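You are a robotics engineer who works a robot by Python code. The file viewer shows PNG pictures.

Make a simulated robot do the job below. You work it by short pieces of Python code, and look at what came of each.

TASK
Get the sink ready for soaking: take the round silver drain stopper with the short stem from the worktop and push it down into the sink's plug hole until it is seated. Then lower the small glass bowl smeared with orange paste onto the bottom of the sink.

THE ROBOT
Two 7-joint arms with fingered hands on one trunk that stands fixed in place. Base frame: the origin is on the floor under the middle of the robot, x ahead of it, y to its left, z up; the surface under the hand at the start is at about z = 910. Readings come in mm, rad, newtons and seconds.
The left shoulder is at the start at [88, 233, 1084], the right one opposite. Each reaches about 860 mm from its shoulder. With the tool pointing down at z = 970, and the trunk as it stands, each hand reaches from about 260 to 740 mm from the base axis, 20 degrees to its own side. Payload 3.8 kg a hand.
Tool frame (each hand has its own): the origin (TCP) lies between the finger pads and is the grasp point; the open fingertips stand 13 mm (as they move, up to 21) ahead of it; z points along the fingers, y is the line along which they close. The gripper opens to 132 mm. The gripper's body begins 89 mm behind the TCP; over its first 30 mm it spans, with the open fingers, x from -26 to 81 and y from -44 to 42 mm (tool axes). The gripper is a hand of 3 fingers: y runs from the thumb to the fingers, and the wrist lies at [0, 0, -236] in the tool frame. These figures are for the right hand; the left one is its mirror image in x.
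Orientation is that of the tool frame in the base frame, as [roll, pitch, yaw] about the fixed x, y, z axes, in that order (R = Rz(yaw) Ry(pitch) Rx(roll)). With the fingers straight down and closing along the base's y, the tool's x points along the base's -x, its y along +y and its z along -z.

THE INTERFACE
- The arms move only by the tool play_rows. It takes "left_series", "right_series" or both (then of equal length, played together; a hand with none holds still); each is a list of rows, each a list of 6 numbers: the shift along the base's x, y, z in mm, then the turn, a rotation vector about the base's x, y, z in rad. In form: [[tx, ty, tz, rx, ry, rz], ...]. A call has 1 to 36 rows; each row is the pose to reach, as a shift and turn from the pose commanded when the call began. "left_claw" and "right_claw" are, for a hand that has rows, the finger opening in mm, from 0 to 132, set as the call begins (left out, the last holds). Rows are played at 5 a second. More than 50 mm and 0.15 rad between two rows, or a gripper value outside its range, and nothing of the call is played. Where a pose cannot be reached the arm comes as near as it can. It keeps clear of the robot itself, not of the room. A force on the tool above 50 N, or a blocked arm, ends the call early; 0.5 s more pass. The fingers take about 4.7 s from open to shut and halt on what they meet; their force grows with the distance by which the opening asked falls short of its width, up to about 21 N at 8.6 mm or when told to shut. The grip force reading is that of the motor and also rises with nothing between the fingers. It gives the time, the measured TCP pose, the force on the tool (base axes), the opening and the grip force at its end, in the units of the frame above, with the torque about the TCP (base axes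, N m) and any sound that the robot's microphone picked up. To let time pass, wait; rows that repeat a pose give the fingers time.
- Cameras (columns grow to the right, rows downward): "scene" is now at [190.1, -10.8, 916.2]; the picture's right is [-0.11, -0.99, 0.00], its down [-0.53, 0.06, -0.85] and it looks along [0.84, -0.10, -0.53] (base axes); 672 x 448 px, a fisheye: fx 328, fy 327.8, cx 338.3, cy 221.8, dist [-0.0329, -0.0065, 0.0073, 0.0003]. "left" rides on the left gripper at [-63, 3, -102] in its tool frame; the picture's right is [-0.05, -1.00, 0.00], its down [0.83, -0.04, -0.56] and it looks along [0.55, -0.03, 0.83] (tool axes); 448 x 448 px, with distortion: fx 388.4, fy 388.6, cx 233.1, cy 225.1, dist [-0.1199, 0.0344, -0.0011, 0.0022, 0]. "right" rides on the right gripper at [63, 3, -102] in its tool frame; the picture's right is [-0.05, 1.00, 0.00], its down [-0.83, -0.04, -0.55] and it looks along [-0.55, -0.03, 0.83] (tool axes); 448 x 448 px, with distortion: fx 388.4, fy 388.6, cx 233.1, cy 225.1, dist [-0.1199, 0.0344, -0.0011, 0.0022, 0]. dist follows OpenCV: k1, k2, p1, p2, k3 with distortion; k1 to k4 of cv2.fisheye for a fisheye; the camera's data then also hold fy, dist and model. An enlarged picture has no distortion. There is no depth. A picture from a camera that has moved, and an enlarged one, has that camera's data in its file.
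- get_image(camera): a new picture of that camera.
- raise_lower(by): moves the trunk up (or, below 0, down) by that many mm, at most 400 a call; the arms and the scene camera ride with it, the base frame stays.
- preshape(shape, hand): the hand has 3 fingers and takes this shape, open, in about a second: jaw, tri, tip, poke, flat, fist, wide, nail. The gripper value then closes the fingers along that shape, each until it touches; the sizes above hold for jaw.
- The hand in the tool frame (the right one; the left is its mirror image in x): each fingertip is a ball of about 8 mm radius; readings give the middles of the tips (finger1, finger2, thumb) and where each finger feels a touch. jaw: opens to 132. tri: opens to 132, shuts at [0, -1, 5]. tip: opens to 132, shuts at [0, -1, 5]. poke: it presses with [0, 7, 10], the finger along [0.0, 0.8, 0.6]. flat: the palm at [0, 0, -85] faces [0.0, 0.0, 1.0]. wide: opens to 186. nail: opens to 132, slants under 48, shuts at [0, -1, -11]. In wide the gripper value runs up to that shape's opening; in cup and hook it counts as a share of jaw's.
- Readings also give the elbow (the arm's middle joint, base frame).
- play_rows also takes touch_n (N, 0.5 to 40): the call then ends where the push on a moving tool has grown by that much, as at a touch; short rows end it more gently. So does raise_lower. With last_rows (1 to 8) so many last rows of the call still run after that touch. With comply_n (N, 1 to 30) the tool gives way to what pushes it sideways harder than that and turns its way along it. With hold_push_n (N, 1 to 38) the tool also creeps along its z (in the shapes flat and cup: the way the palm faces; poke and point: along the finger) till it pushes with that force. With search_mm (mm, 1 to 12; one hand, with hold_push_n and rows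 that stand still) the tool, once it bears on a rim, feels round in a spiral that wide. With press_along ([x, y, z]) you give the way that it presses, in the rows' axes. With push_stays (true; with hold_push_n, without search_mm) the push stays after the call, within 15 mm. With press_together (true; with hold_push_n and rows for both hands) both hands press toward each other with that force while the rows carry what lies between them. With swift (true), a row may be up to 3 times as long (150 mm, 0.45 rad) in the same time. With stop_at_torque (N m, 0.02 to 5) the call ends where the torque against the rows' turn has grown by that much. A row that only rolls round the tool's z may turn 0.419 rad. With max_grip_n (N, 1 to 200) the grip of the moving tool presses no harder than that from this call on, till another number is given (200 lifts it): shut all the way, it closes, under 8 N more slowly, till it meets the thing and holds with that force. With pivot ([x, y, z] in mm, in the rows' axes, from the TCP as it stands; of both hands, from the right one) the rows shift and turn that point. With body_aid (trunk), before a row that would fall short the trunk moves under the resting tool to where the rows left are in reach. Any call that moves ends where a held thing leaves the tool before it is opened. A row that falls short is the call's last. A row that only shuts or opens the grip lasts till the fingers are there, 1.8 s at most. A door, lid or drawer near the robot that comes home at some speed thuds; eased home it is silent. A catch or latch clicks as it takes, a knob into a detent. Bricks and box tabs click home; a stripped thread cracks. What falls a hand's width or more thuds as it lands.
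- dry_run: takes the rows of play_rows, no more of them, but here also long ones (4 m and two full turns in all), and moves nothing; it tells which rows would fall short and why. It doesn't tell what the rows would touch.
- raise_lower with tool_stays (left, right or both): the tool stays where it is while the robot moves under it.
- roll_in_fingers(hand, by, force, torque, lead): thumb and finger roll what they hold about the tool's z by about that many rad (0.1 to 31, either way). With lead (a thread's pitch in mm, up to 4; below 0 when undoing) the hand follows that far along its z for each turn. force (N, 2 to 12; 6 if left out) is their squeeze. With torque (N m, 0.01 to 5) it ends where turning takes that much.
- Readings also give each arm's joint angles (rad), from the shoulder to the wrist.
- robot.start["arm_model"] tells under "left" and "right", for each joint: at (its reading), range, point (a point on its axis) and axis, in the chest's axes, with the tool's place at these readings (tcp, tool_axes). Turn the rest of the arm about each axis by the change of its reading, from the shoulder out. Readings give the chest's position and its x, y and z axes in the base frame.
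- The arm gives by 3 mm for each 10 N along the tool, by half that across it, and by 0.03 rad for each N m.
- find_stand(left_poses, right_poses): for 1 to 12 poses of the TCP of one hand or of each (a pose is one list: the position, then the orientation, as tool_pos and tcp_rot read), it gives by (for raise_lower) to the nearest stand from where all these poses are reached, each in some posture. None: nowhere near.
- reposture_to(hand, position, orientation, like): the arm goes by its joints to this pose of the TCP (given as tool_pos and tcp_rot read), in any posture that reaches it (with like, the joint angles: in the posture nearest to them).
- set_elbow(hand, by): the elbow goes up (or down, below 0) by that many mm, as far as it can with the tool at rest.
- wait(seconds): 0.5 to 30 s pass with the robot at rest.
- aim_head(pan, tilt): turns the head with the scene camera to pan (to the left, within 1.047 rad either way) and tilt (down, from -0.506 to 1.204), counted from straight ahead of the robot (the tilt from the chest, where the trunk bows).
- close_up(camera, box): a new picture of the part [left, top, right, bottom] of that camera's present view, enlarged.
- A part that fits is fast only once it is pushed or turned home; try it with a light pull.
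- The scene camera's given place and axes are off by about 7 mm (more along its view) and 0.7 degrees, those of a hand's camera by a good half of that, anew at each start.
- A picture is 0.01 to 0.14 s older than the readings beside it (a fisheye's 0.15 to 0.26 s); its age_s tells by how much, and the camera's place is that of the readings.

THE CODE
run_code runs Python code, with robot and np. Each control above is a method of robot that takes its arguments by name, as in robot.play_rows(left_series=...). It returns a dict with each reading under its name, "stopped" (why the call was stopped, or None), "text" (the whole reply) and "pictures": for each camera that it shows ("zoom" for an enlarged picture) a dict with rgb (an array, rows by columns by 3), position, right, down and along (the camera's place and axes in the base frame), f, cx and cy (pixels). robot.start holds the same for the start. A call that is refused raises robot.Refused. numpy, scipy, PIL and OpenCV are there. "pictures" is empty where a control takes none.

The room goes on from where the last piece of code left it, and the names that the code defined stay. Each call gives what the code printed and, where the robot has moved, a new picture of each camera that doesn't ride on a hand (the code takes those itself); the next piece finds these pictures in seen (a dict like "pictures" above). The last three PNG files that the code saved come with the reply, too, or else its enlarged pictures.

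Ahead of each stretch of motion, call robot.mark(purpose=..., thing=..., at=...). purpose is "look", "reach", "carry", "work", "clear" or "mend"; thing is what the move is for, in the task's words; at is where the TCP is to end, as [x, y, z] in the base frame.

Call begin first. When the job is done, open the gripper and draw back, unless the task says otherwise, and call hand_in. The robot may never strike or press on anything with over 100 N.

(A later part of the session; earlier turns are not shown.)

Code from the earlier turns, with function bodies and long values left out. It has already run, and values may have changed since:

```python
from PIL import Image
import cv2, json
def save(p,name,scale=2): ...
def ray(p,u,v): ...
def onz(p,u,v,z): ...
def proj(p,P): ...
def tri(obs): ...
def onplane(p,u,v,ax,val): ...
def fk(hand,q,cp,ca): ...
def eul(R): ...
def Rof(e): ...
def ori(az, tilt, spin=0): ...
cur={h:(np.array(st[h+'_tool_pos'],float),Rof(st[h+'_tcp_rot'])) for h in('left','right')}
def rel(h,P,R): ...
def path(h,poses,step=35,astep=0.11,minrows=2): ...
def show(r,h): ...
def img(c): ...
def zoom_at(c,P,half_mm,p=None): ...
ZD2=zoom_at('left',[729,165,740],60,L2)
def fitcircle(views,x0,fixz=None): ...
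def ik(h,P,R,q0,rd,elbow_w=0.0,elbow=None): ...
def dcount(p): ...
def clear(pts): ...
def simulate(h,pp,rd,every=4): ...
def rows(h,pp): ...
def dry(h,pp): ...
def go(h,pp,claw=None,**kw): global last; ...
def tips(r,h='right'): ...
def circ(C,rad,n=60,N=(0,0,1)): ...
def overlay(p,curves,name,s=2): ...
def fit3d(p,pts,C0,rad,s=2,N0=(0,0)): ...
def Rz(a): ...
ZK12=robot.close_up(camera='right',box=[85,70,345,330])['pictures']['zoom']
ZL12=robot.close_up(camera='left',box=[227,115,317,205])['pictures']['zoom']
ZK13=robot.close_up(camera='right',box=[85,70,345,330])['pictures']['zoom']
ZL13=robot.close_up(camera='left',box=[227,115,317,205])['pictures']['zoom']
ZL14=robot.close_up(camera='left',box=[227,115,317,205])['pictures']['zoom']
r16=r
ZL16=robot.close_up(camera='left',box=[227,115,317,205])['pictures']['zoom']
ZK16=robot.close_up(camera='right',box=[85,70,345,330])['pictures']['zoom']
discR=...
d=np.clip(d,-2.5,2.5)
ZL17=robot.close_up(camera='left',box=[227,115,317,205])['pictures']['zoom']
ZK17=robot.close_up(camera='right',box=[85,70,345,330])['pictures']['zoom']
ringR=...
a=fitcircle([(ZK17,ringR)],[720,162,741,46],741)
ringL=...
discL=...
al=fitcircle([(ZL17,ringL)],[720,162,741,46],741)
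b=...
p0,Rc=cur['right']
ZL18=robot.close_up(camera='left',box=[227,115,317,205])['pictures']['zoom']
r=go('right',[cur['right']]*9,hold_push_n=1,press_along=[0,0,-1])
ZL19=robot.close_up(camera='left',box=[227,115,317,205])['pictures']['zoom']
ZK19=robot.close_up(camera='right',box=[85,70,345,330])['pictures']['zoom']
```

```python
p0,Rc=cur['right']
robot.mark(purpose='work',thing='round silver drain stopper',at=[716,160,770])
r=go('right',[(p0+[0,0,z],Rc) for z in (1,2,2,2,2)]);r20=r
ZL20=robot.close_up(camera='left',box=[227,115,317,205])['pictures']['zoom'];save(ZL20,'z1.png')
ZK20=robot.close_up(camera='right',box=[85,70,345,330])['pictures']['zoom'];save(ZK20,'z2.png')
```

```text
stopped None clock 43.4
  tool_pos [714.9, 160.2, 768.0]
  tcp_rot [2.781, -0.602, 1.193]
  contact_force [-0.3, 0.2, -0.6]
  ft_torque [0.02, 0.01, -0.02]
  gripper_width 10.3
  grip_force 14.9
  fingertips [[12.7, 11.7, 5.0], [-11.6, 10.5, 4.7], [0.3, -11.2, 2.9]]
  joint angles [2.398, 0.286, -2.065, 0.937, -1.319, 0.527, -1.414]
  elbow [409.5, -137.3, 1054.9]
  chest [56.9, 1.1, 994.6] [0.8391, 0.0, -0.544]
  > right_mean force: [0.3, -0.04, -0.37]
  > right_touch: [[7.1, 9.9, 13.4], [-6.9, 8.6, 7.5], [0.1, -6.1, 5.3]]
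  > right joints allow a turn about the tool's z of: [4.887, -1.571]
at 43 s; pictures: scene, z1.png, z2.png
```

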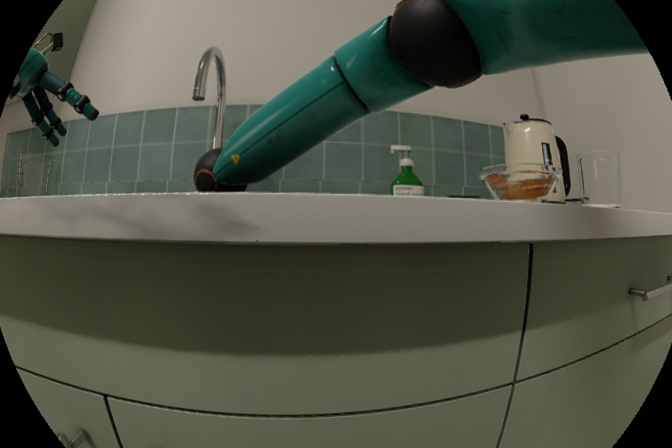

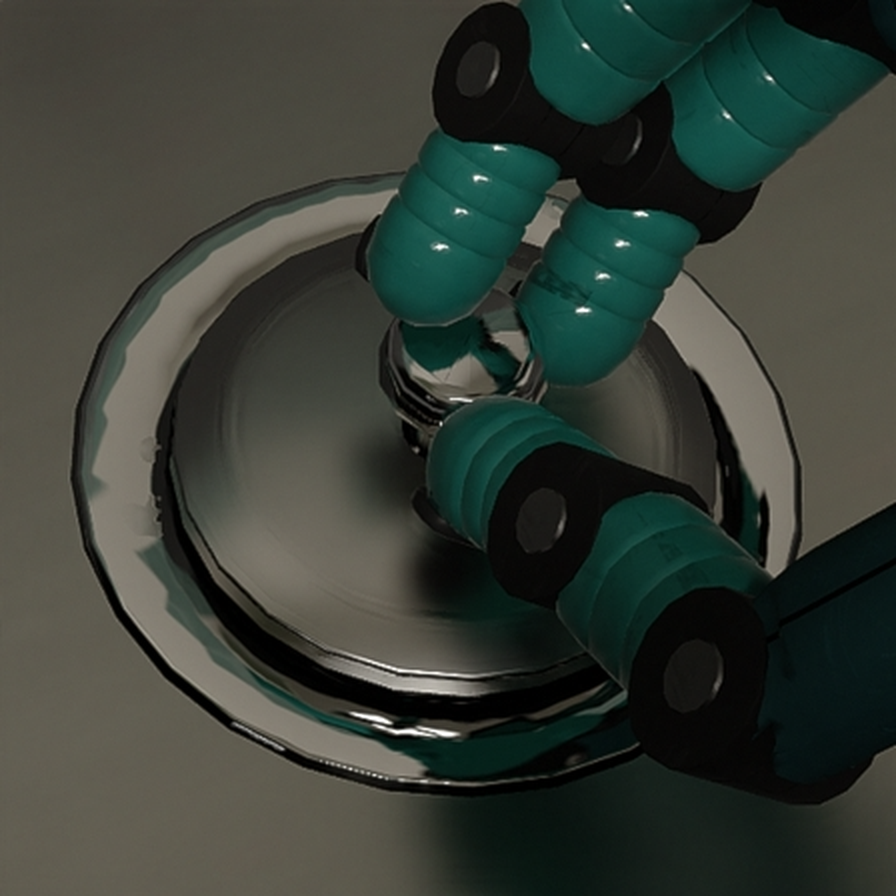

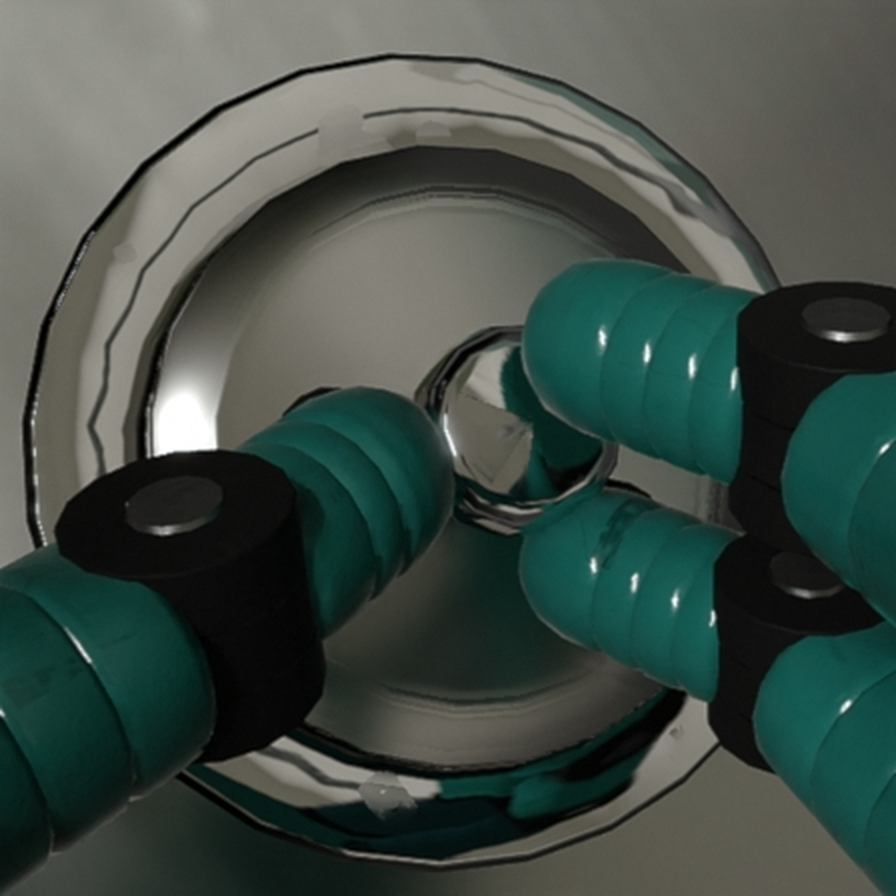

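```python
robot.mark(purpose='work',thing='round silver drain stopper',at=[715,161,765])
r=go('right',[cur['right']]*6,hold_push_n=30,press_along=[0,0,-1],search_mm=4);r21=r
ZL21=robot.close_up(camera='left',box=[227,115,317,205])['pictures']['zoom'];save(ZL21,'z1.png')
ZK21=robot.close_up(camera='right',box=[85,70,345,330])['pictures']['zoom'];save(ZK21,'z2.png')
print(clear(fk('right',r['right_joint angles'],r['chest position'],r['chest axes'])[2]))
```

```text
stopped None clock 60.4
  tool_pos [716.4, 157.7, 766.4]
  tcp_rot [2.779, -0.604, 1.191]
  contact_force [1.6, 1.0, 2.0]
  ft_torque [-0.04, -0.05, 0.05]
  gripper_width 10.1
  grip_force 15.0
  fingertips [[11.4, 13.2, 5.1], [-11.6, 10.5, 4.7], [0.3, -11.2, 2.9]]
  joint angles [2.386, 0.3, -2.044, 0.942, -1.349, 0.532, -1.407]
  elbow [409.6, -142.8, 1052.1]
  chest [56.7, 1.1, 994.6] [0.8392, 0.0, -0.5439]
  > right_mean force: [-0.3, -0.24, 3.71]
  > right_touch: [[6.9, 11.4, 13.1], [-6.1, 8.0, 7.4], [0.5, -4.6, 4.6]]
  > right joints allow a turn about the tool's z of: [4.887, -1.571]
  > the right tool went since the first touch: [1.2, -3.7, 0.0]
[131, 73]
at 60 s; pictures: scene, z1.png, z2.png
```

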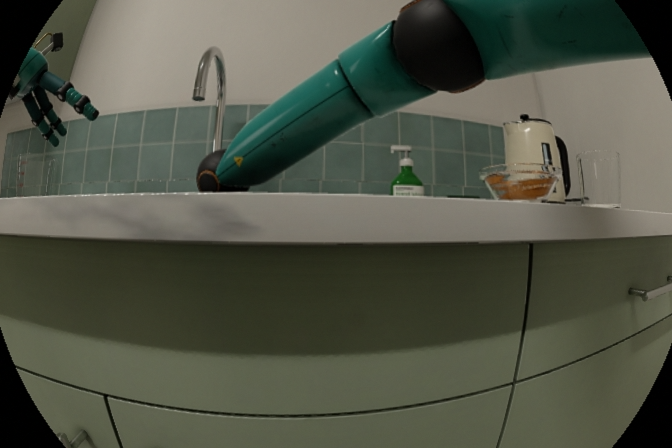

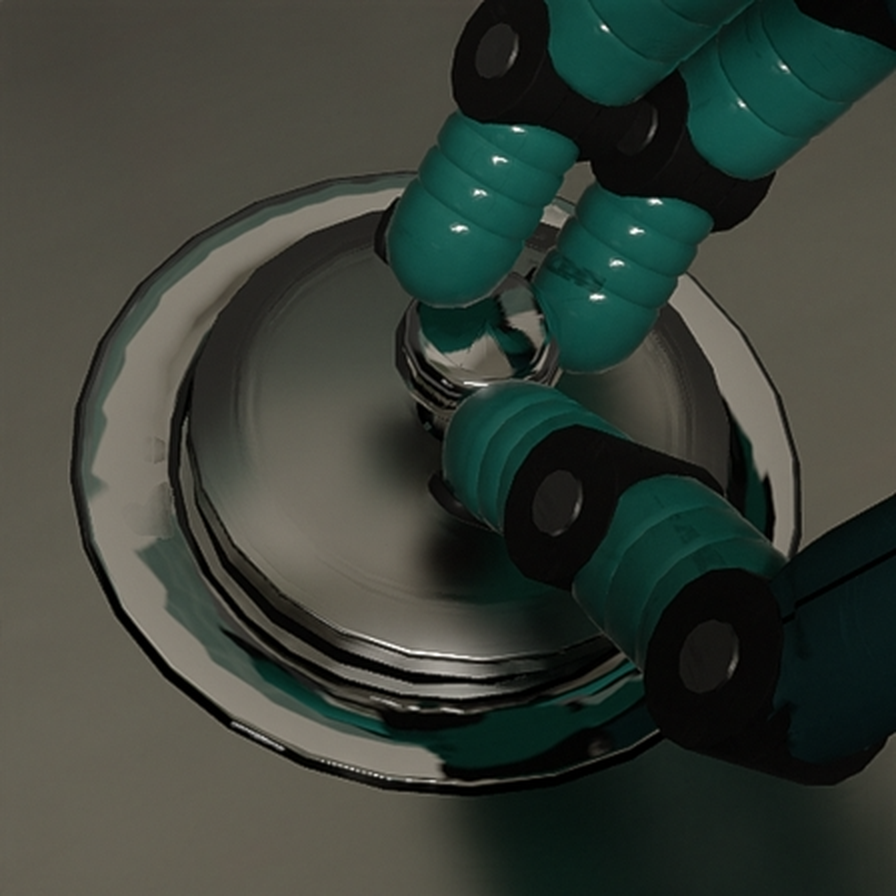

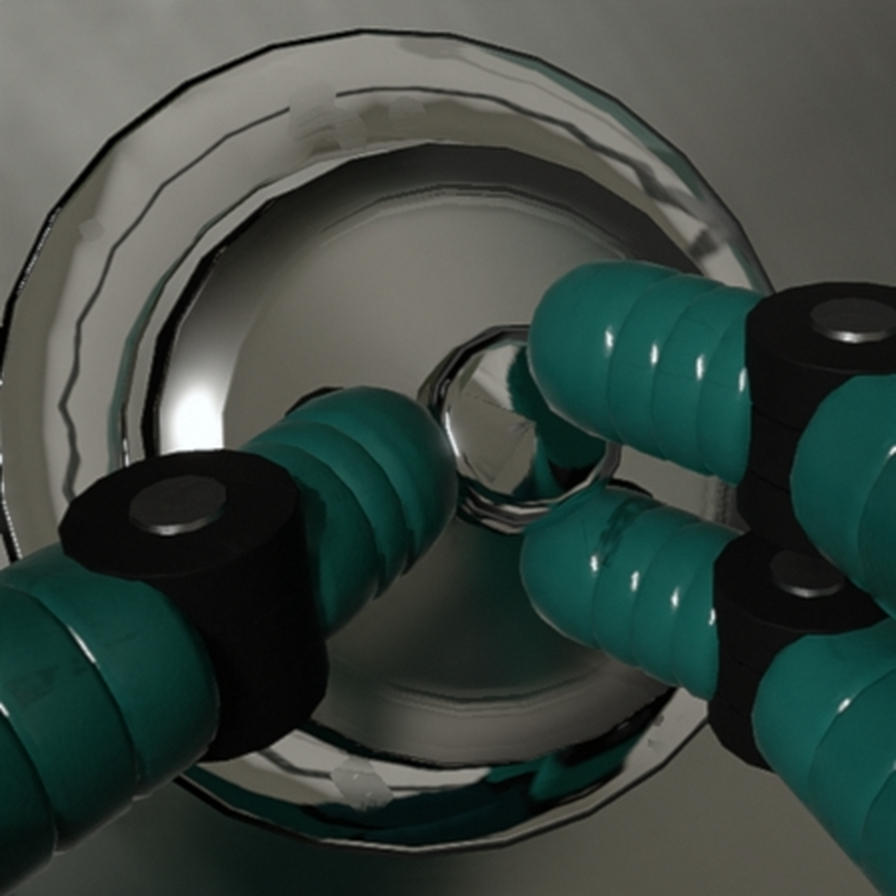

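```python
from scipy.ndimage import map_coordinates, gaussian_filter
from scipy.optimize import minimize
print(ZK19['right'],ZK19['down'],ZK19['position'],ZL19['position'])
def gray(p): return gaussian_filter(np.sqrt(np.asarray(p['rgb']).astype(float).mean(2)),0.7)
def dense(pts):
    pts=np.array(pts,float);out=[]
    for a,b in zip(pts[:-1],pts[1:]):
        if np.linalg.norm(a-b)<135: out+= [a+(b-a)*s for s in np.linspace(0,1,20,endpoint=False)]
    return (np.array(out)+.5)/2-.5
def mask(pts,w):
    m=np.zeros((448,448),np.uint8)
    for u,v in dense(pts): cv2.circle(m,(int(round(u)),int(round(v))),w,1,-1)
    return np.nonzero(m)
def shift(ref,p,mk,init):
    a=gray(ref)[mk];a=a-a.mean();g=gray(p)
    def f(d):
        b=map_coordinates(g,[mk[0]+d[1],mk[1]+d[0]],order=1,mode='nearest');b=b-b.mean()
        return -(a@b)/np.linalg.norm(a)/np.linalg.norm(b)
    best=min(((f((x,y)),x,y) for x in range(-20,21) for y in range(-22,21)))
    o=minimize(f,best[1:],method='Nelder-Mead',options=dict(initial_simplex=np.array(best[1:])+np.array([[0,0],[.5,0],[0,.5]])));return o.x,-o.fun
rL=[(320,178),(220,212),(141,272),(87,346),(62,468),(74,550),(122,633),(203,714),(306,770),(420,792),(530,784)]
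dL=[(345,243),(272,268),(215,313),(180,370),(166,460),(177,528),(213,590),(268,642),(340,677),(420,692),(503,688)]
rR=[(34,415),(52,318),(92,230),(152,158),(228,102),(313,66),(402,50),(495,55),(580,80),(660,122),(726,180),(260,820),(353,858),(450,872),(548,861),(635,829)]
dR=[(151,420),(169,334),(209,262),(268,203),(340,166),(419,150),(498,153),(575,177),(637,219),(357,752),(442,768),(525,763),(602,736)]
def relpos(zl,zk):
    out={}
    for n,p,ref,rp,dp in(('L',zl,ZL13,rL,dL),('R',zk,ZK13,rR,dR)):
        if p is None: continue
        sr,c1=shift(ref,p,mask(rp,4),0);sd,c2=shift(ref,p,mask(dp,3),0)
        a=fitcircle([(p,np.array(rp)+2*sr)],[720,162,741,46],741)[0]
        out[n]=[fitcircle([(p,np.array(dp)+2*sd)],[720,162,741,34],741+dz)[0][:2]-a[:2] for dz in (0,10)]+[(round(c1,2),round(c2,2))]
    if len(out)==2:
        e0=out['L'][0]-out['R'][0];g=((out['L'][1]-out['R'][1])-e0)/10;dz=-(e0@g)/(g@g)
    else: dz=3.
    return round(dz,2),{k:(v[0]+(v[1]-v[0])*dz/10,v[2]) for k,v in out.items()}
for n,zl,zk in(('touch1',ZL12,ZK12),('22N',ZL13,ZK13),('30N',ZL14,None),('pull1',ZL16,ZK16),('26N',ZL18,None),('1N',ZL19,ZK19),('pull2',ZL20,ZK20),('search',ZL21,ZK21)): print(n,relpos(zl,zk))
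def crop(p): return cv2.resize(np.asarray(p['rgb']).astype(np.uint8)[230:410,30:330],None,fx=2.5,fy=2.5,interpolation=cv2.INTER_CUBIC)
im=np.vstack([np.hstack([crop(ZL12),crop(ZL14)]),np.hstack([crop(ZL19),crop(ZL18)]),np.hstack([crop(ZL21),crop(ZD2)])])
Image.fromarray((255*(im/255.)**0.6).astype(np.uint8)).save('z1.png')
```

```text
[ 0.78  -0.569  0.262] [-0.576 -0.816 -0.056] [683.6 170.7 882.9] [ 525.   350.2 1137.5]
touch1 (np.float64(3.72), {'L': (array([-0.93 ,  0.226]), (np.float64(0.98), np.float64(0.95))), 'R': (array([-1.479, -0.087]), (np.float64(0.88), np.float64(0.9)))})
22N (np.float64(3.28), {'L': (array([-0.515,  0.246]), (np.float64(1.0), np.float64(1.0))), 'R': (array([-1.164, -0.094]), (np.float64(1.0), np.float64(1.0)))})
30N (3.0, {'L': (array([-0.246,  0.212]), (np.float64(0.99), np.float64(0.98)))})
pull1 (np.float64(14.62), {'L': (array([-2.963,  2.657]), (np.float64(0.98), np.float64(0.9))), 'R': (array([-3.116,  2.568]), (np.float64(0.82), np.float64(0.79)))})
26N (3.0, {'L': (array([1.927, 0.322]), (np.float64(0.99), np.float64(0.95)))})
1N (np.float64(3.67), {'L': (array([ 1.09 , -0.389]), (np.float64(0.98), np.float64(0.96))), 'R': (array([ 0.515, -0.722]), (np.float64(0.97), np.float64(0.88)))})
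pull2 (np.float64(6.56), {'L': (array([0.033, 0.662]), (np.float64(0.98), np.float64(0.91))), 'R': (array([-0.602,  0.285]), (np.float64(0.9), np.float64(0.85)))})
search (np.float64(3.26), {'L': (array([ 2.874, -4.077]), (np.float64(0.98), np.float64(0.88))), 'R': (array([ 2.499, -4.292]), (np.float64(0.8), np.float64(0.65)))})
at 60 s; pictures: z1.png
```

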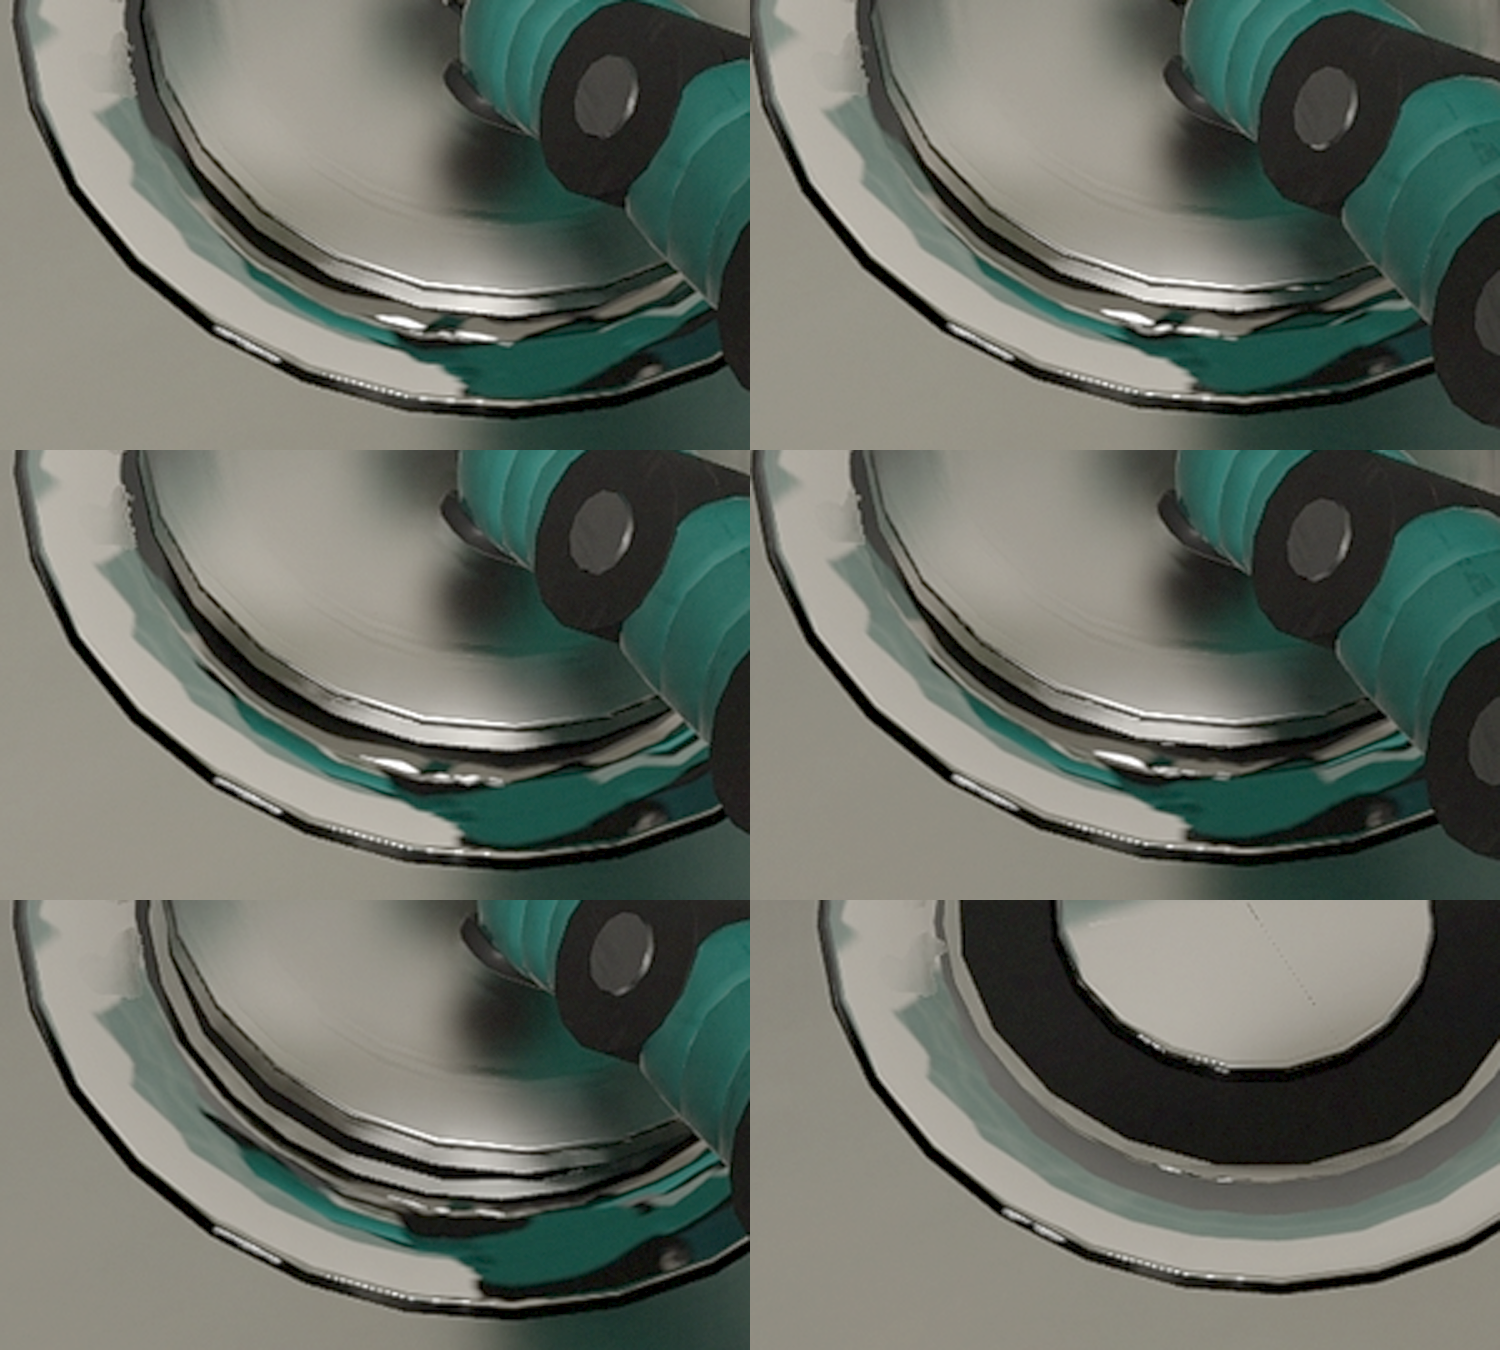

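```python
p0,Rc=cur['right'];d=np.array([-2.8,4.2])
robot.mark(purpose='mend',thing='round silver drain stopper',at=[715,161,771])
r=go('right',[(p0+[d[0]*f,d[1]*f,z],Rc) for f,z in ((0,8),(.2,28),(.5,52),(.8,70),(1,74),(1,62),(1,42),(1,24),(1,13),(1,8),(1,7))]);r22=r
ZL22=robot.close_up(camera='left',box=[227,115,317,205])['pictures']['zoom'];save(ZL22,'z1.png')
ZK22=robot.close_up(camera='right',box=[85,70,345,330])['pictures']['zoom'];save(ZK22,'z2.png')
print(relpos(ZL22,ZK22))
```

```text
stopped None clock 63.0
  tool_pos [713.6, 162.8, 773.5]
  tcp_rot [2.784, -0.601, 1.191]
  contact_force [0.2, 0.7, -0.3]
  ft_torque [-0.02, -0.02, 0.0]
  gripper_width 10.1
  grip_force 15.7
  fingertips [[11.4, 13.2, 5.1], [-11.6, 10.5, 4.7], [0.3, -11.2, 2.9]]
  joint angles [2.389, 0.302, -2.018, 0.951, -1.374, 0.555, -1.393]
  elbow [409.0, -140.2, 1055.3]
  chest [56.9, 1.1, 994.6] [0.8391, 0.0, -0.544]
  > right_touch: [[6.4, 10.6, 12.8], [-7.2, 8.3, 6.8], [-0.2, -4.8, 5.4]]
  > right joints allow a turn about the tool's z of: [4.887, -1.571]
(np.float64(12.69), {'L': (array([-2.647,  3.348]), (np.float64(0.98), np.float64(0.87))), 'R': (array([-2.625,  3.361]), (np.float64(0.84), np.float64(0.87)))})
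at 63 s; pictures: scene, z1.png, z2.png
```

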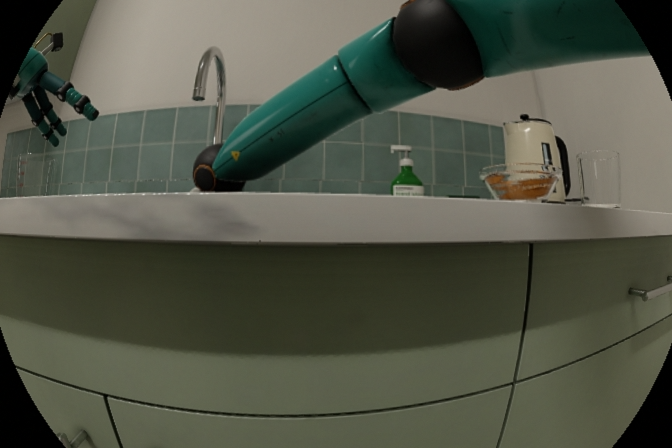

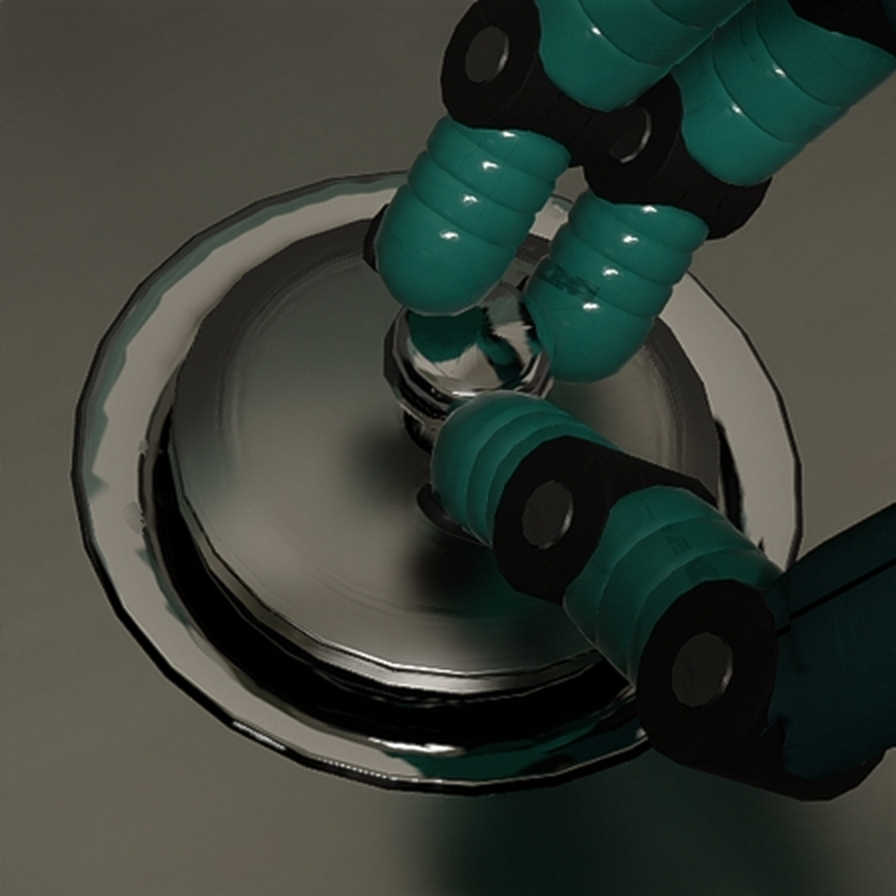

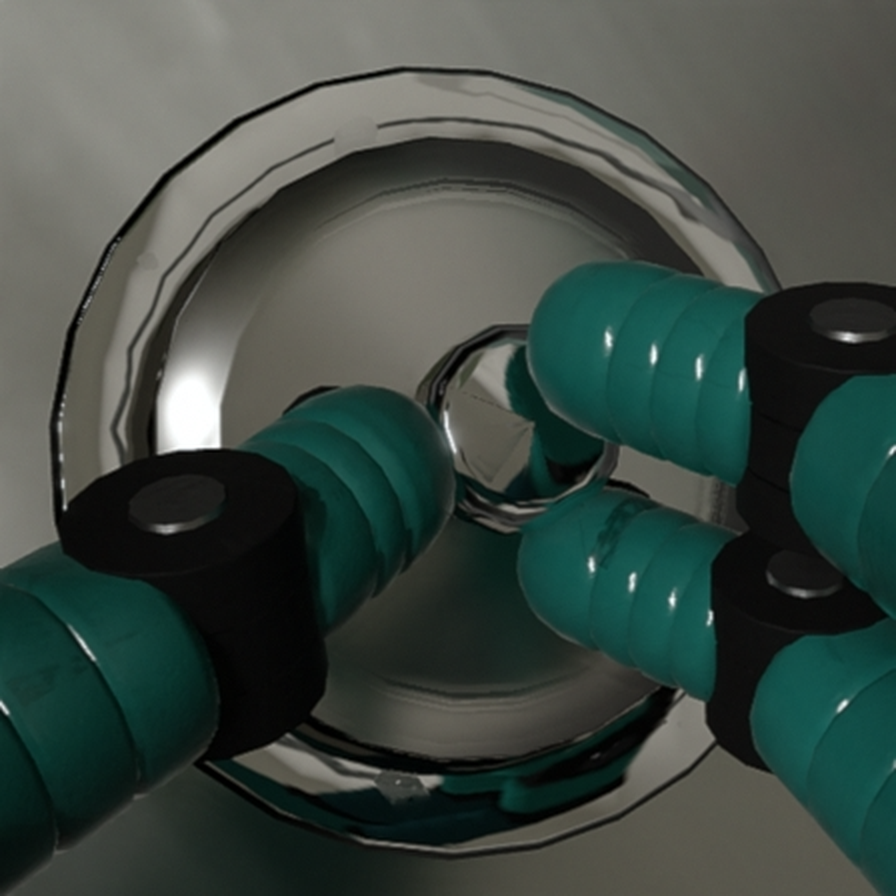

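```python
ringR=[(49,421),(66,327),(107,242),(164,171),(236,116),(318,82),(404,66),(492,71),(575,95),(651,136),(715,191),(765,258),(270,807),(358,844),(453,858),(547,847),(632,815),(704,763)]
discR=[(155,405),(172,321),(212,250),(271,191),(342,154),(421,138),(499,141),(576,166),(639,209),(360,737),(445,753),(527,749),(603,721),(664,682)]
a=fitcircle([(ZK22,ringR)],[720,162,741,46],741)
ringL=[(71,470),(84,552),(132,637),(212,717),(316,773),(430,796),(540,788),(635,758),(802,468),(781,387),(740,324),(95,348),(149,274),(229,212),(330,178)]
discL=[(172,436),(184,506),(221,570),(278,622),(352,658),(432,673),(516,669),(592,643),(183,351),(220,291),(279,243),(350,218),(705,384),(721,452)]
al=fitcircle([(ZL22,ringL)],[720,162,741,46],741);print(a,al)
for dz in (8,9,10,11):
    b=fitcircle([(ZK22,discR)],[720,162,741,35],741+dz);bl=fitcircle([(ZL22,discL)],[720,162,741,35],741+dz)
    print(dz,(b[0]-a[0])[:2],b[0][3],(bl[0]-al[0])[:2],bl[0][3],'knob',onz(ZK22,533/2,420/2,741+dz+23)[:2]-b[0][:2])
```

```text
(array([720.537, 165.677, 741.   ,  46.604]), np.float64(0.7069353857199303)) (array([726.934, 167.606, 741.   ,  45.842]), np.float64(0.3008255564680269))
8 [-0.8    1.231] 34.54814439716622 [0.128 0.468] 33.81381759902369 knob [-0.147 -0.846]
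9 [-1.067  1.264] 34.30030979929994 [-0.392  0.937] 33.72673591560709 knob [-0.199 -0.832]
10 [-1.335  1.296] 34.052475190904175 [-0.912  1.406] 33.63965423211622 knob [-0.251 -0.818]
11 [-1.603  1.328] 33.804640582480715 [-1.432  1.875] 33.55257254879738 knob [-0.302 -0.805]
at 63 s; pictures: none, as the robot has not moved
```

```python
p0,Rc=cur['right']
robot.mark(purpose='work',thing='round silver drain stopper',at=[714.5,161.5,765])
r=go('right',[(p0+[0.7,-1.4,-1.5],Rc),(p0+[0.7,-1.4,-3],Rc)]+[(p0+[0.7,-1.4,-4],Rc)]*14,hold_push_n=36,press_along=[0,0,-1]);r23=r
ZL23=robot.close_up(camera='left',box=[227,115,317,205])['pictures']['zoom'];save(ZL23,'z1.png')
ZK23=robot.close_up(camera='right',box=[85,70,345,330])['pictures']['zoom']
print(relpos(ZL23,ZK23))
r=go('right',[cur['right']]*10,hold_push_n=1,press_along=[0,0,-1]);r24=r
ZL24=robot.close_up(camera='left',box=[227,115,317,205])['pictures']['zoom'];save(ZL24,'z2.png')
ZK24=robot.close_up(camera='right',box=[85,70,345,330])['pictures']['zoom'];save(ZK24,'z3.png')
print(relpos(ZL24,ZK24))
```

```text
stopped None clock 66.4
  tool_pos [716.1, 160.9, 766.2]
  tcp_rot [2.754, -0.63, 1.207]
  contact_force [-9.5, -4.6, 35.2]
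  ft_torque [0.02, -0.31, -0.02]
  gripper_width 12.5
  grip_force 15.5
  fingertips [[12.1, 12.6, 4.7], [-12.8, 11.0, 3.2], [-0.2, -10.8, 2.6]]
  joint angles [2.377, 0.293, -2.051, 0.956, -1.429, 0.497, -1.328]
  elbow [408.9, -140.8, 1051.6]
  chest [53.3, -1.3, 995.3] [0.8411, 0.0005, -0.5409]
  > right_mean force: [-9.21, -4.25, 33.34]
  > right_touch: [[7.0, 11.0, 10.1], [-8.1, 9.1, 5.9], [-0.7, -5.4, 4.6]]
  > right joints allow a turn about the tool's z of: [4.712, -1.571]
(np.float64(3.03), {'L': (array([ 0.942, -0.75 ]), (np.float64(0.99), np.float64(0.91))), 'R': (array([ 0.275, -1.089]), (np.float64(0.83), np.float64(0.91)))})
stopped None clock 68.6
  tool_pos [714.7, 160.4, 767.6]
  tcp_rot [2.782, -0.603, 1.19]
  contact_force [0.3, -0.4, -0.3]
  ft_torque [-0.02, -0.06, 0.02]
  gripper_width 10.6
  grip_force 14.9
  fingertips [[11.3, 12.8, 4.8], [-12.8, 11.0, 3.2], [0.3, -11.2, 2.5]]
  joint angles [2.375, 0.3, -2.012, 0.942, -1.388, 0.553, -1.391]
  elbow [410.6, -140.9, 1049.3]
  chest [55.9, 0.9, 994.5] [0.8391, 0.0, -0.544]
  > right_mean force: [-1.38, -0.6, 7.65]
  > right_touch: [[6.8, 10.6, 11.9], [-6.3, 7.9, 6.7], [0.1, -4.4, 5.3]]
  > right joints allow a turn about the tool's z of: [4.712, -1.571]
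(np.float64(3.77), {'L': (array([ 0.483, -0.562]), (np.float64(0.98), np.float64(0.94))), 'R': (array([-0.202, -0.95 ]), (np.float64(0.97), np.float64(0.88)))})
at 69 s; pictures: scene, z1.png, z2.png, z3.png
```

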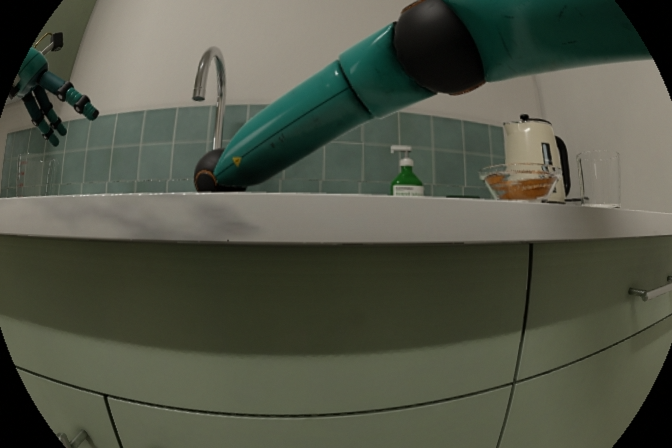

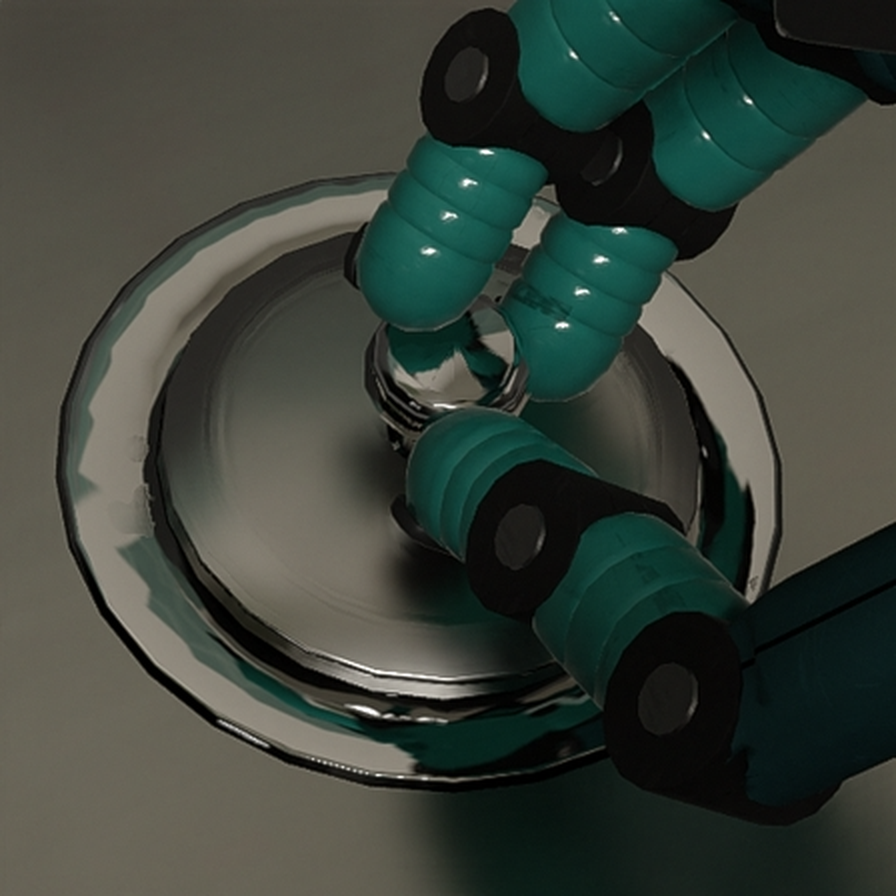

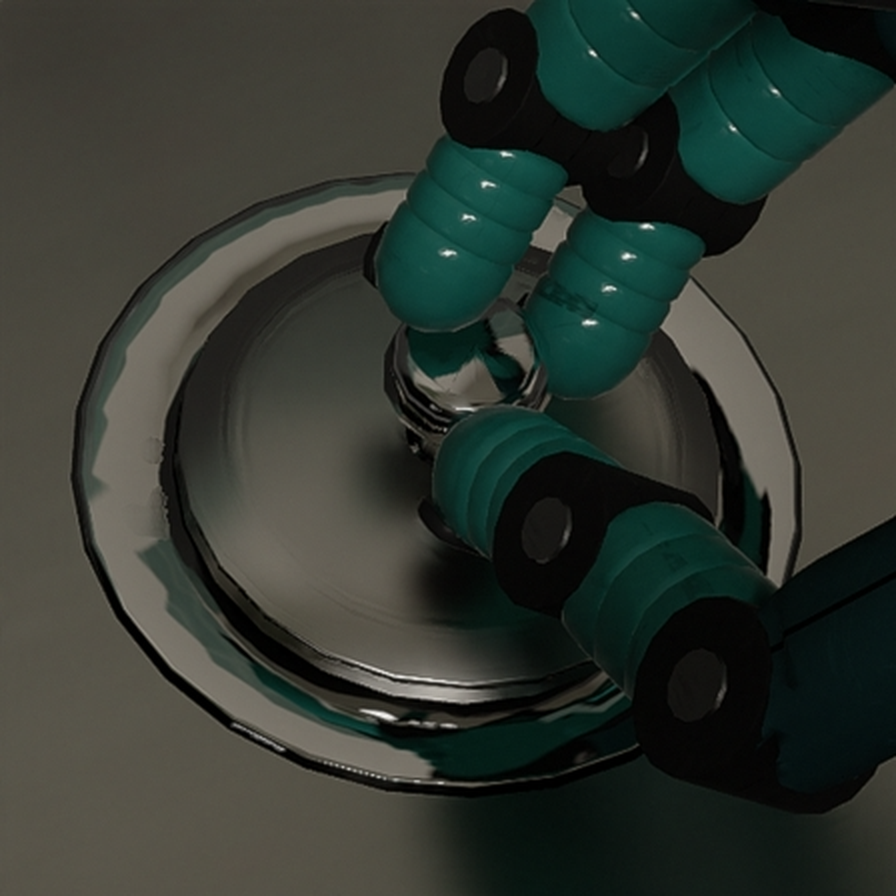

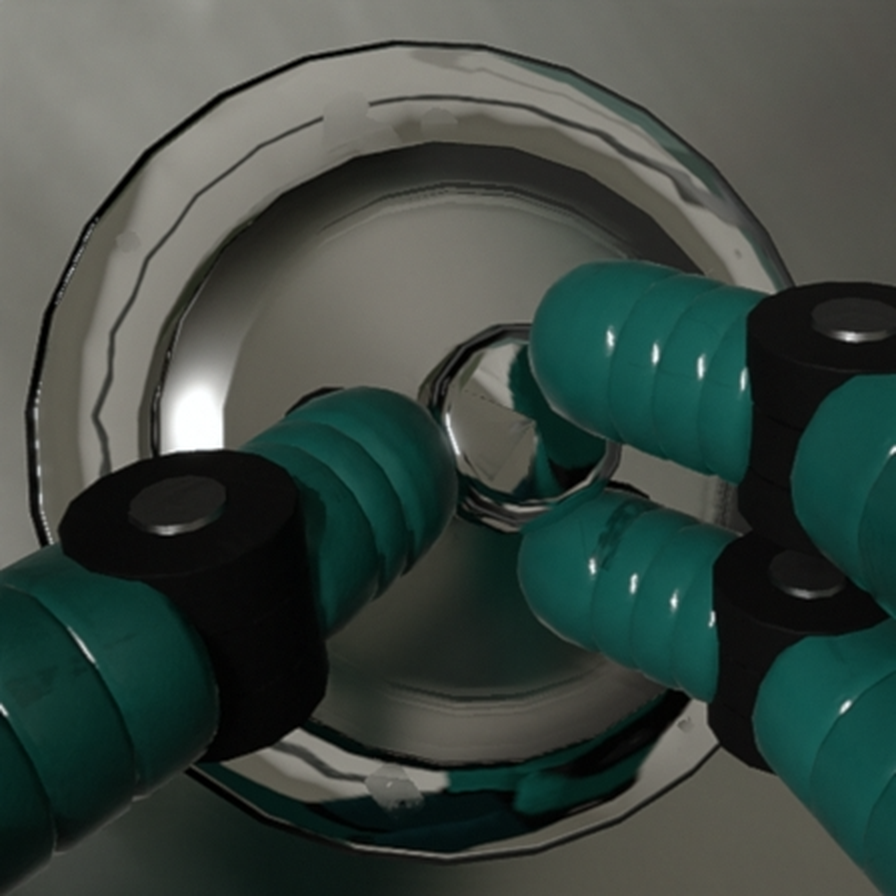

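```python
p0,Rc=cur['right']
robot.mark(purpose='clear',thing='round silver drain stopper',at=[706,155,800])
r=go('right',[(p0+d,Rc) for d in ([0,0,0.3],[0,0,2],[0,0,4],[0,0,7],[-1,-1,14],[-4,-3,24],[-8,-5,32])],claw=44);r25=r
ZL25=robot.close_up(camera='left',box=[227,115,317,205])['pictures']['zoom'];save(ZL25,'z1.png')
ZK25=robot.close_up(camera='right',box=[85,70,345,330])['pictures']['zoom'];save(ZK25,'z2.png')
print(relpos(ZL25,None),relpos(ZL24,None))
```

```text
stopped None clock 71.5
  tool_pos [706.8, 155.3, 798.8]
  tcp_rot [2.783, -0.601, 1.188]
  contact_force [1.2, -0.5, -0.2]
  ft_torque [0.01, 0.01, 0.02]
  gripper_width 45.2
  grip_force 0.1
  fingertips [[11.4, 29.9, 4.3], [-12.8, 29.4, 4.6], [-0.4, -30.9, 4.0]]
  joint angles [2.443, 0.356, -2.007, 1.038, -1.391, 0.578, -1.354]
  elbow [406.5, -152.3, 1080.7]
  chest [55.9, 1.0, 994.5] [0.8391, 0.0, -0.5441]
  > right joints allow a turn about the tool's z of: [4.887, -1.571]
(3.0, {'L': (array([-0.202, -1.238]), (np.float64(0.97), np.float64(0.47)))}) (3.0, {'L': (array([ 0.877, -0.921]), (np.float64(0.98), np.float64(0.94)))})
at 72 s; pictures: scene, z1.png, z2.png
```

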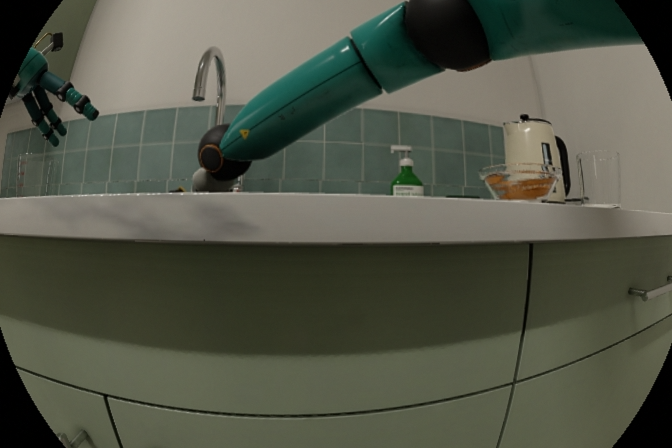

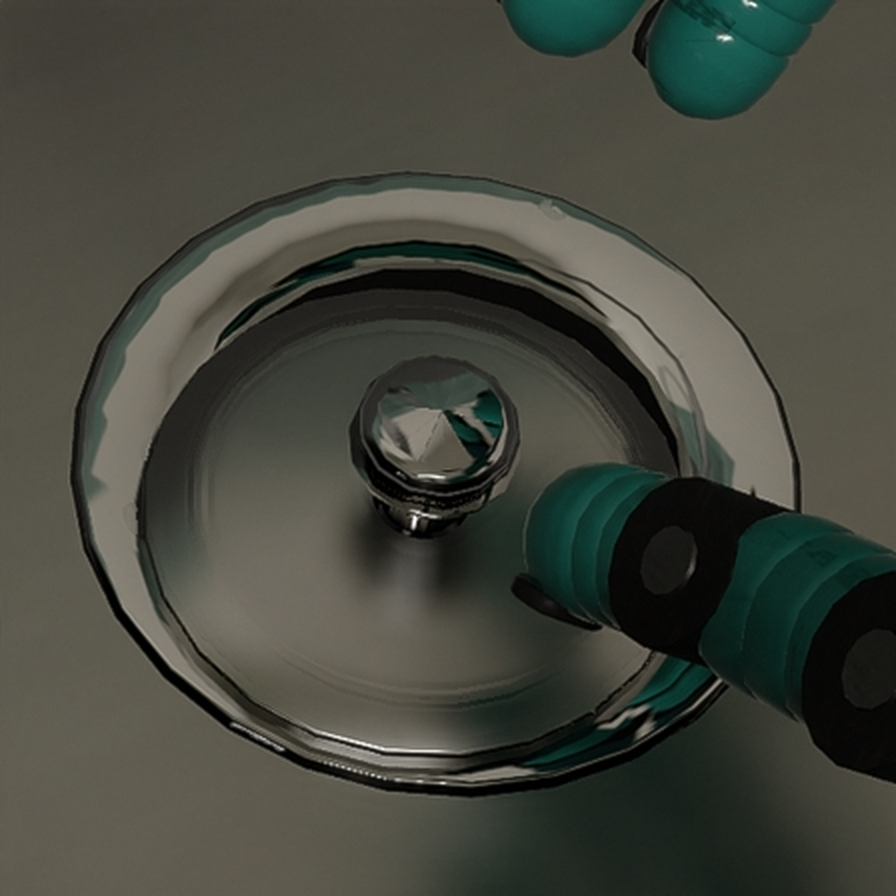

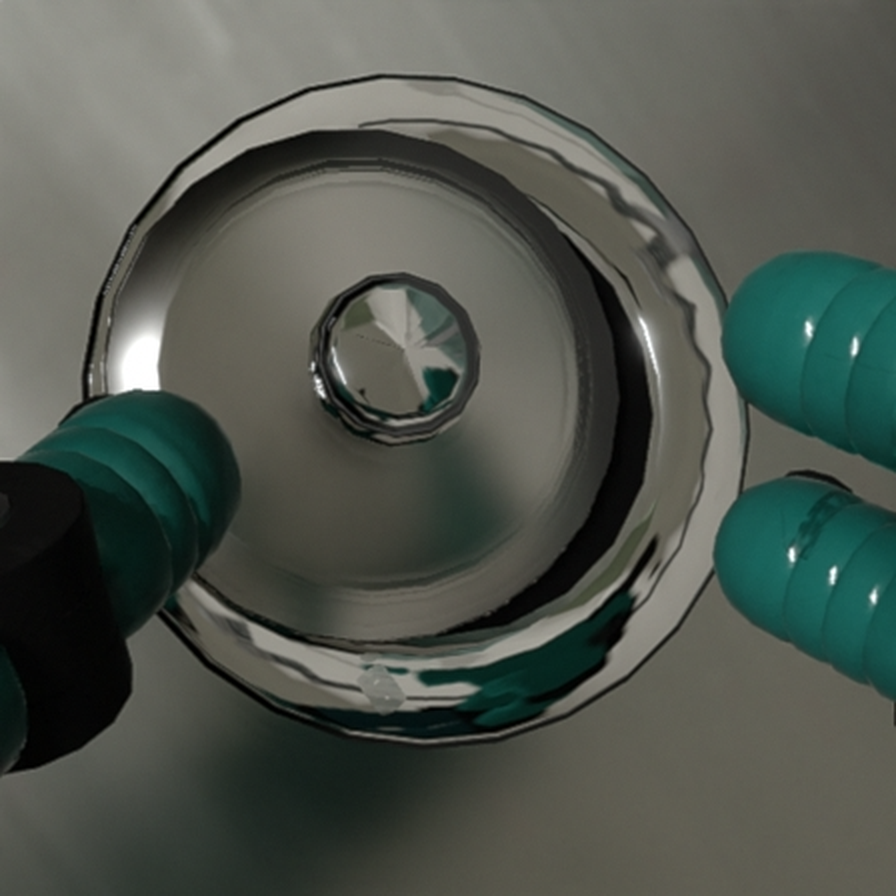

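```python
ringR=[(82,390),(96,300),(131,226),(180,163),(241,116),(310,86),(382,72),(457,77),(528,98),(593,133),(650,180),(693,238),(724,305),(749,430),(708,600),(650,672),(575,718),(495,742),(420,744),(340,731),(270,703),(205,662)]
discR=[(106,370),(117,296),(149,233),(196,182),(254,147),(318,129),(384,129),(447,147),(505,181),(554,228),(590,287),(612,360),(610,440),(590,512),(545,575),(480,620),(400,641),(330,638),(260,615)]
ringL=[(70,470),(84,552),(132,637),(212,717),(316,773),(430,796),(540,788),(635,758),(801,468),(781,387),(740,324),(95,348),(149,274),(229,212),(330,178),(440,170),(565,203),(660,252)]
discL=[(144,500),(150,585),(190,650),(245,703),(320,739),(400,754),(485,750),(560,726),(625,683),(155,435),(187,375),(243,323),(315,295),(390,287),(470,296),(545,325),(612,372),(660,428)]
a=fitcircle([(ZK25,ringR)],[720,162,741,46],741);al=fitcircle([(ZL25,ringL)],[720,162,741,46],741);print(a,al)
for dz in (1,2,3,4,5):
    b=fitcircle([(ZK25,discR)],[720,162,741,35],741+dz);bl=fitcircle([(ZL25,discL)],[720,162,741,35],741+dz)
    print(dz,(b[0]-a[0])[:2],b[0][3].round(2),(bl[0]-al[0])[:2],bl[0][3].round(2),'knob',onz(ZK25,408/2-.25,345/2-.25,741+dz+23)[:2]-a[0][:2],onz(ZL25,440/2-.25,412/2-.25,741+dz+23)[:2]-al[0][:2])
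print(fit3d(ZL25,discL,[722,174,744],33.7),fit3d(ZL25,ringL,[726,166,741],45.8))
ZLx=robot.close_up(camera='left',box=[232,128,307,203])['pictures']['zoom']
im=cv2.resize(np.asarray(ZLx['rgb']).astype(np.uint8),None,fx=3,fy=3,interpolation=cv2.INTER_CUBIC);Image.fromarray((255*(im/255.)**0.6).astype(np.uint8)).save('z1.png')
print(r25['text'])
```

```text
(array([720.77 , 166.34 , 741.   ,  46.418]), np.float64(1.1647372243860303)) (array([725.634, 167.71 , 741.   ,  45.691]), np.float64(0.5630463451818599))
1 [-5.92   7.666] 34.66 [-4.547  6.405] 33.91 knob [-5.105  7.865] [-5.199  6.59 ]
2 [-6.149  7.614] 34.46 [-5.044  6.851] 33.83 knob [-5.376  7.804] [-5.725  7.063]
3 [-6.379  7.562] 34.26 [-5.541  7.297] 33.74 knob [-5.646  7.743] [-6.25   7.536]
4 [-6.609  7.51 ] 34.05 [-6.037  7.743] 33.65 knob [-5.917  7.682] [-6.776  8.009]
5 [-6.839  7.459] 33.85 [-6.534  8.189] 33.57 knob [-6.188  7.62 ] [-7.301  8.482]
(array([721.045, 174.211, 742.125]), array([-0.006,  0.017,  1.   ]), np.float64(2.788256157826768)) (array([726.086, 167.244, 740.102]), array([-0.001, -0.002,  1.   ]), np.float64(1.773678687579582))
clock: 71.5
left_tool_pos: [569.5, 319.6, 1031.2]
left_tcp_rot: [-3.137, 1.014, 2.621]
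left_contact_force: [-0.2, -0.1, 0.4]
left_ft_torque: [0.01, -0.01, 0.02]
left_gripper_width: 131.9
left_grip_force: 0.0
left_shape: jaw
left_fingertips: [[-11.9, 74.5, 4.5], [11.7, 74.5, 4.8], [0.0, -75.1, 3.5]]
left_joint angles: [1.401, 2.121, -0.6, 1.993, -0.99, 0.618, -1.676]
left_elbow: [122.1, 530.2, 1124.8]
right_tool_pos: [706.8, 155.3, 798.8]
right_tcp_rot: [2.783, -0.601, 1.188]
right_contact_force: [1.2, -0.5, -0.2]
right_ft_torque: [0.01, 0.01, 0.02]
right_gripper_width: 45.2
right_grip_force: 0.1
right_shape: tip
right_fingertips: [[11.4, 29.9, 4.3], [-12.8, 29.4, 4.6], [-0.4, -30.9, 4.0]]
right_joint angles: [2.443, 0.356, -2.007, 1.038, -1.391, 0.578, -1.354]
right_elbow: [406.5, -152.3, 1080.7]
right joints allow a turn about the tool's z of: [4.887, -1.571]
trunk travel left (down, up): [-293.0, 189.0]
chest position: [55.9, 1.0, 994.5]
chest axes: [[0.8391, 0.0, -0.5441], [0.0, 1.0, -0.0001], [0.5441, 0.0, 0.8391]]
head pan, tilt: [-0.15, 0.0]
at 72 s; pictures: z1.png
```

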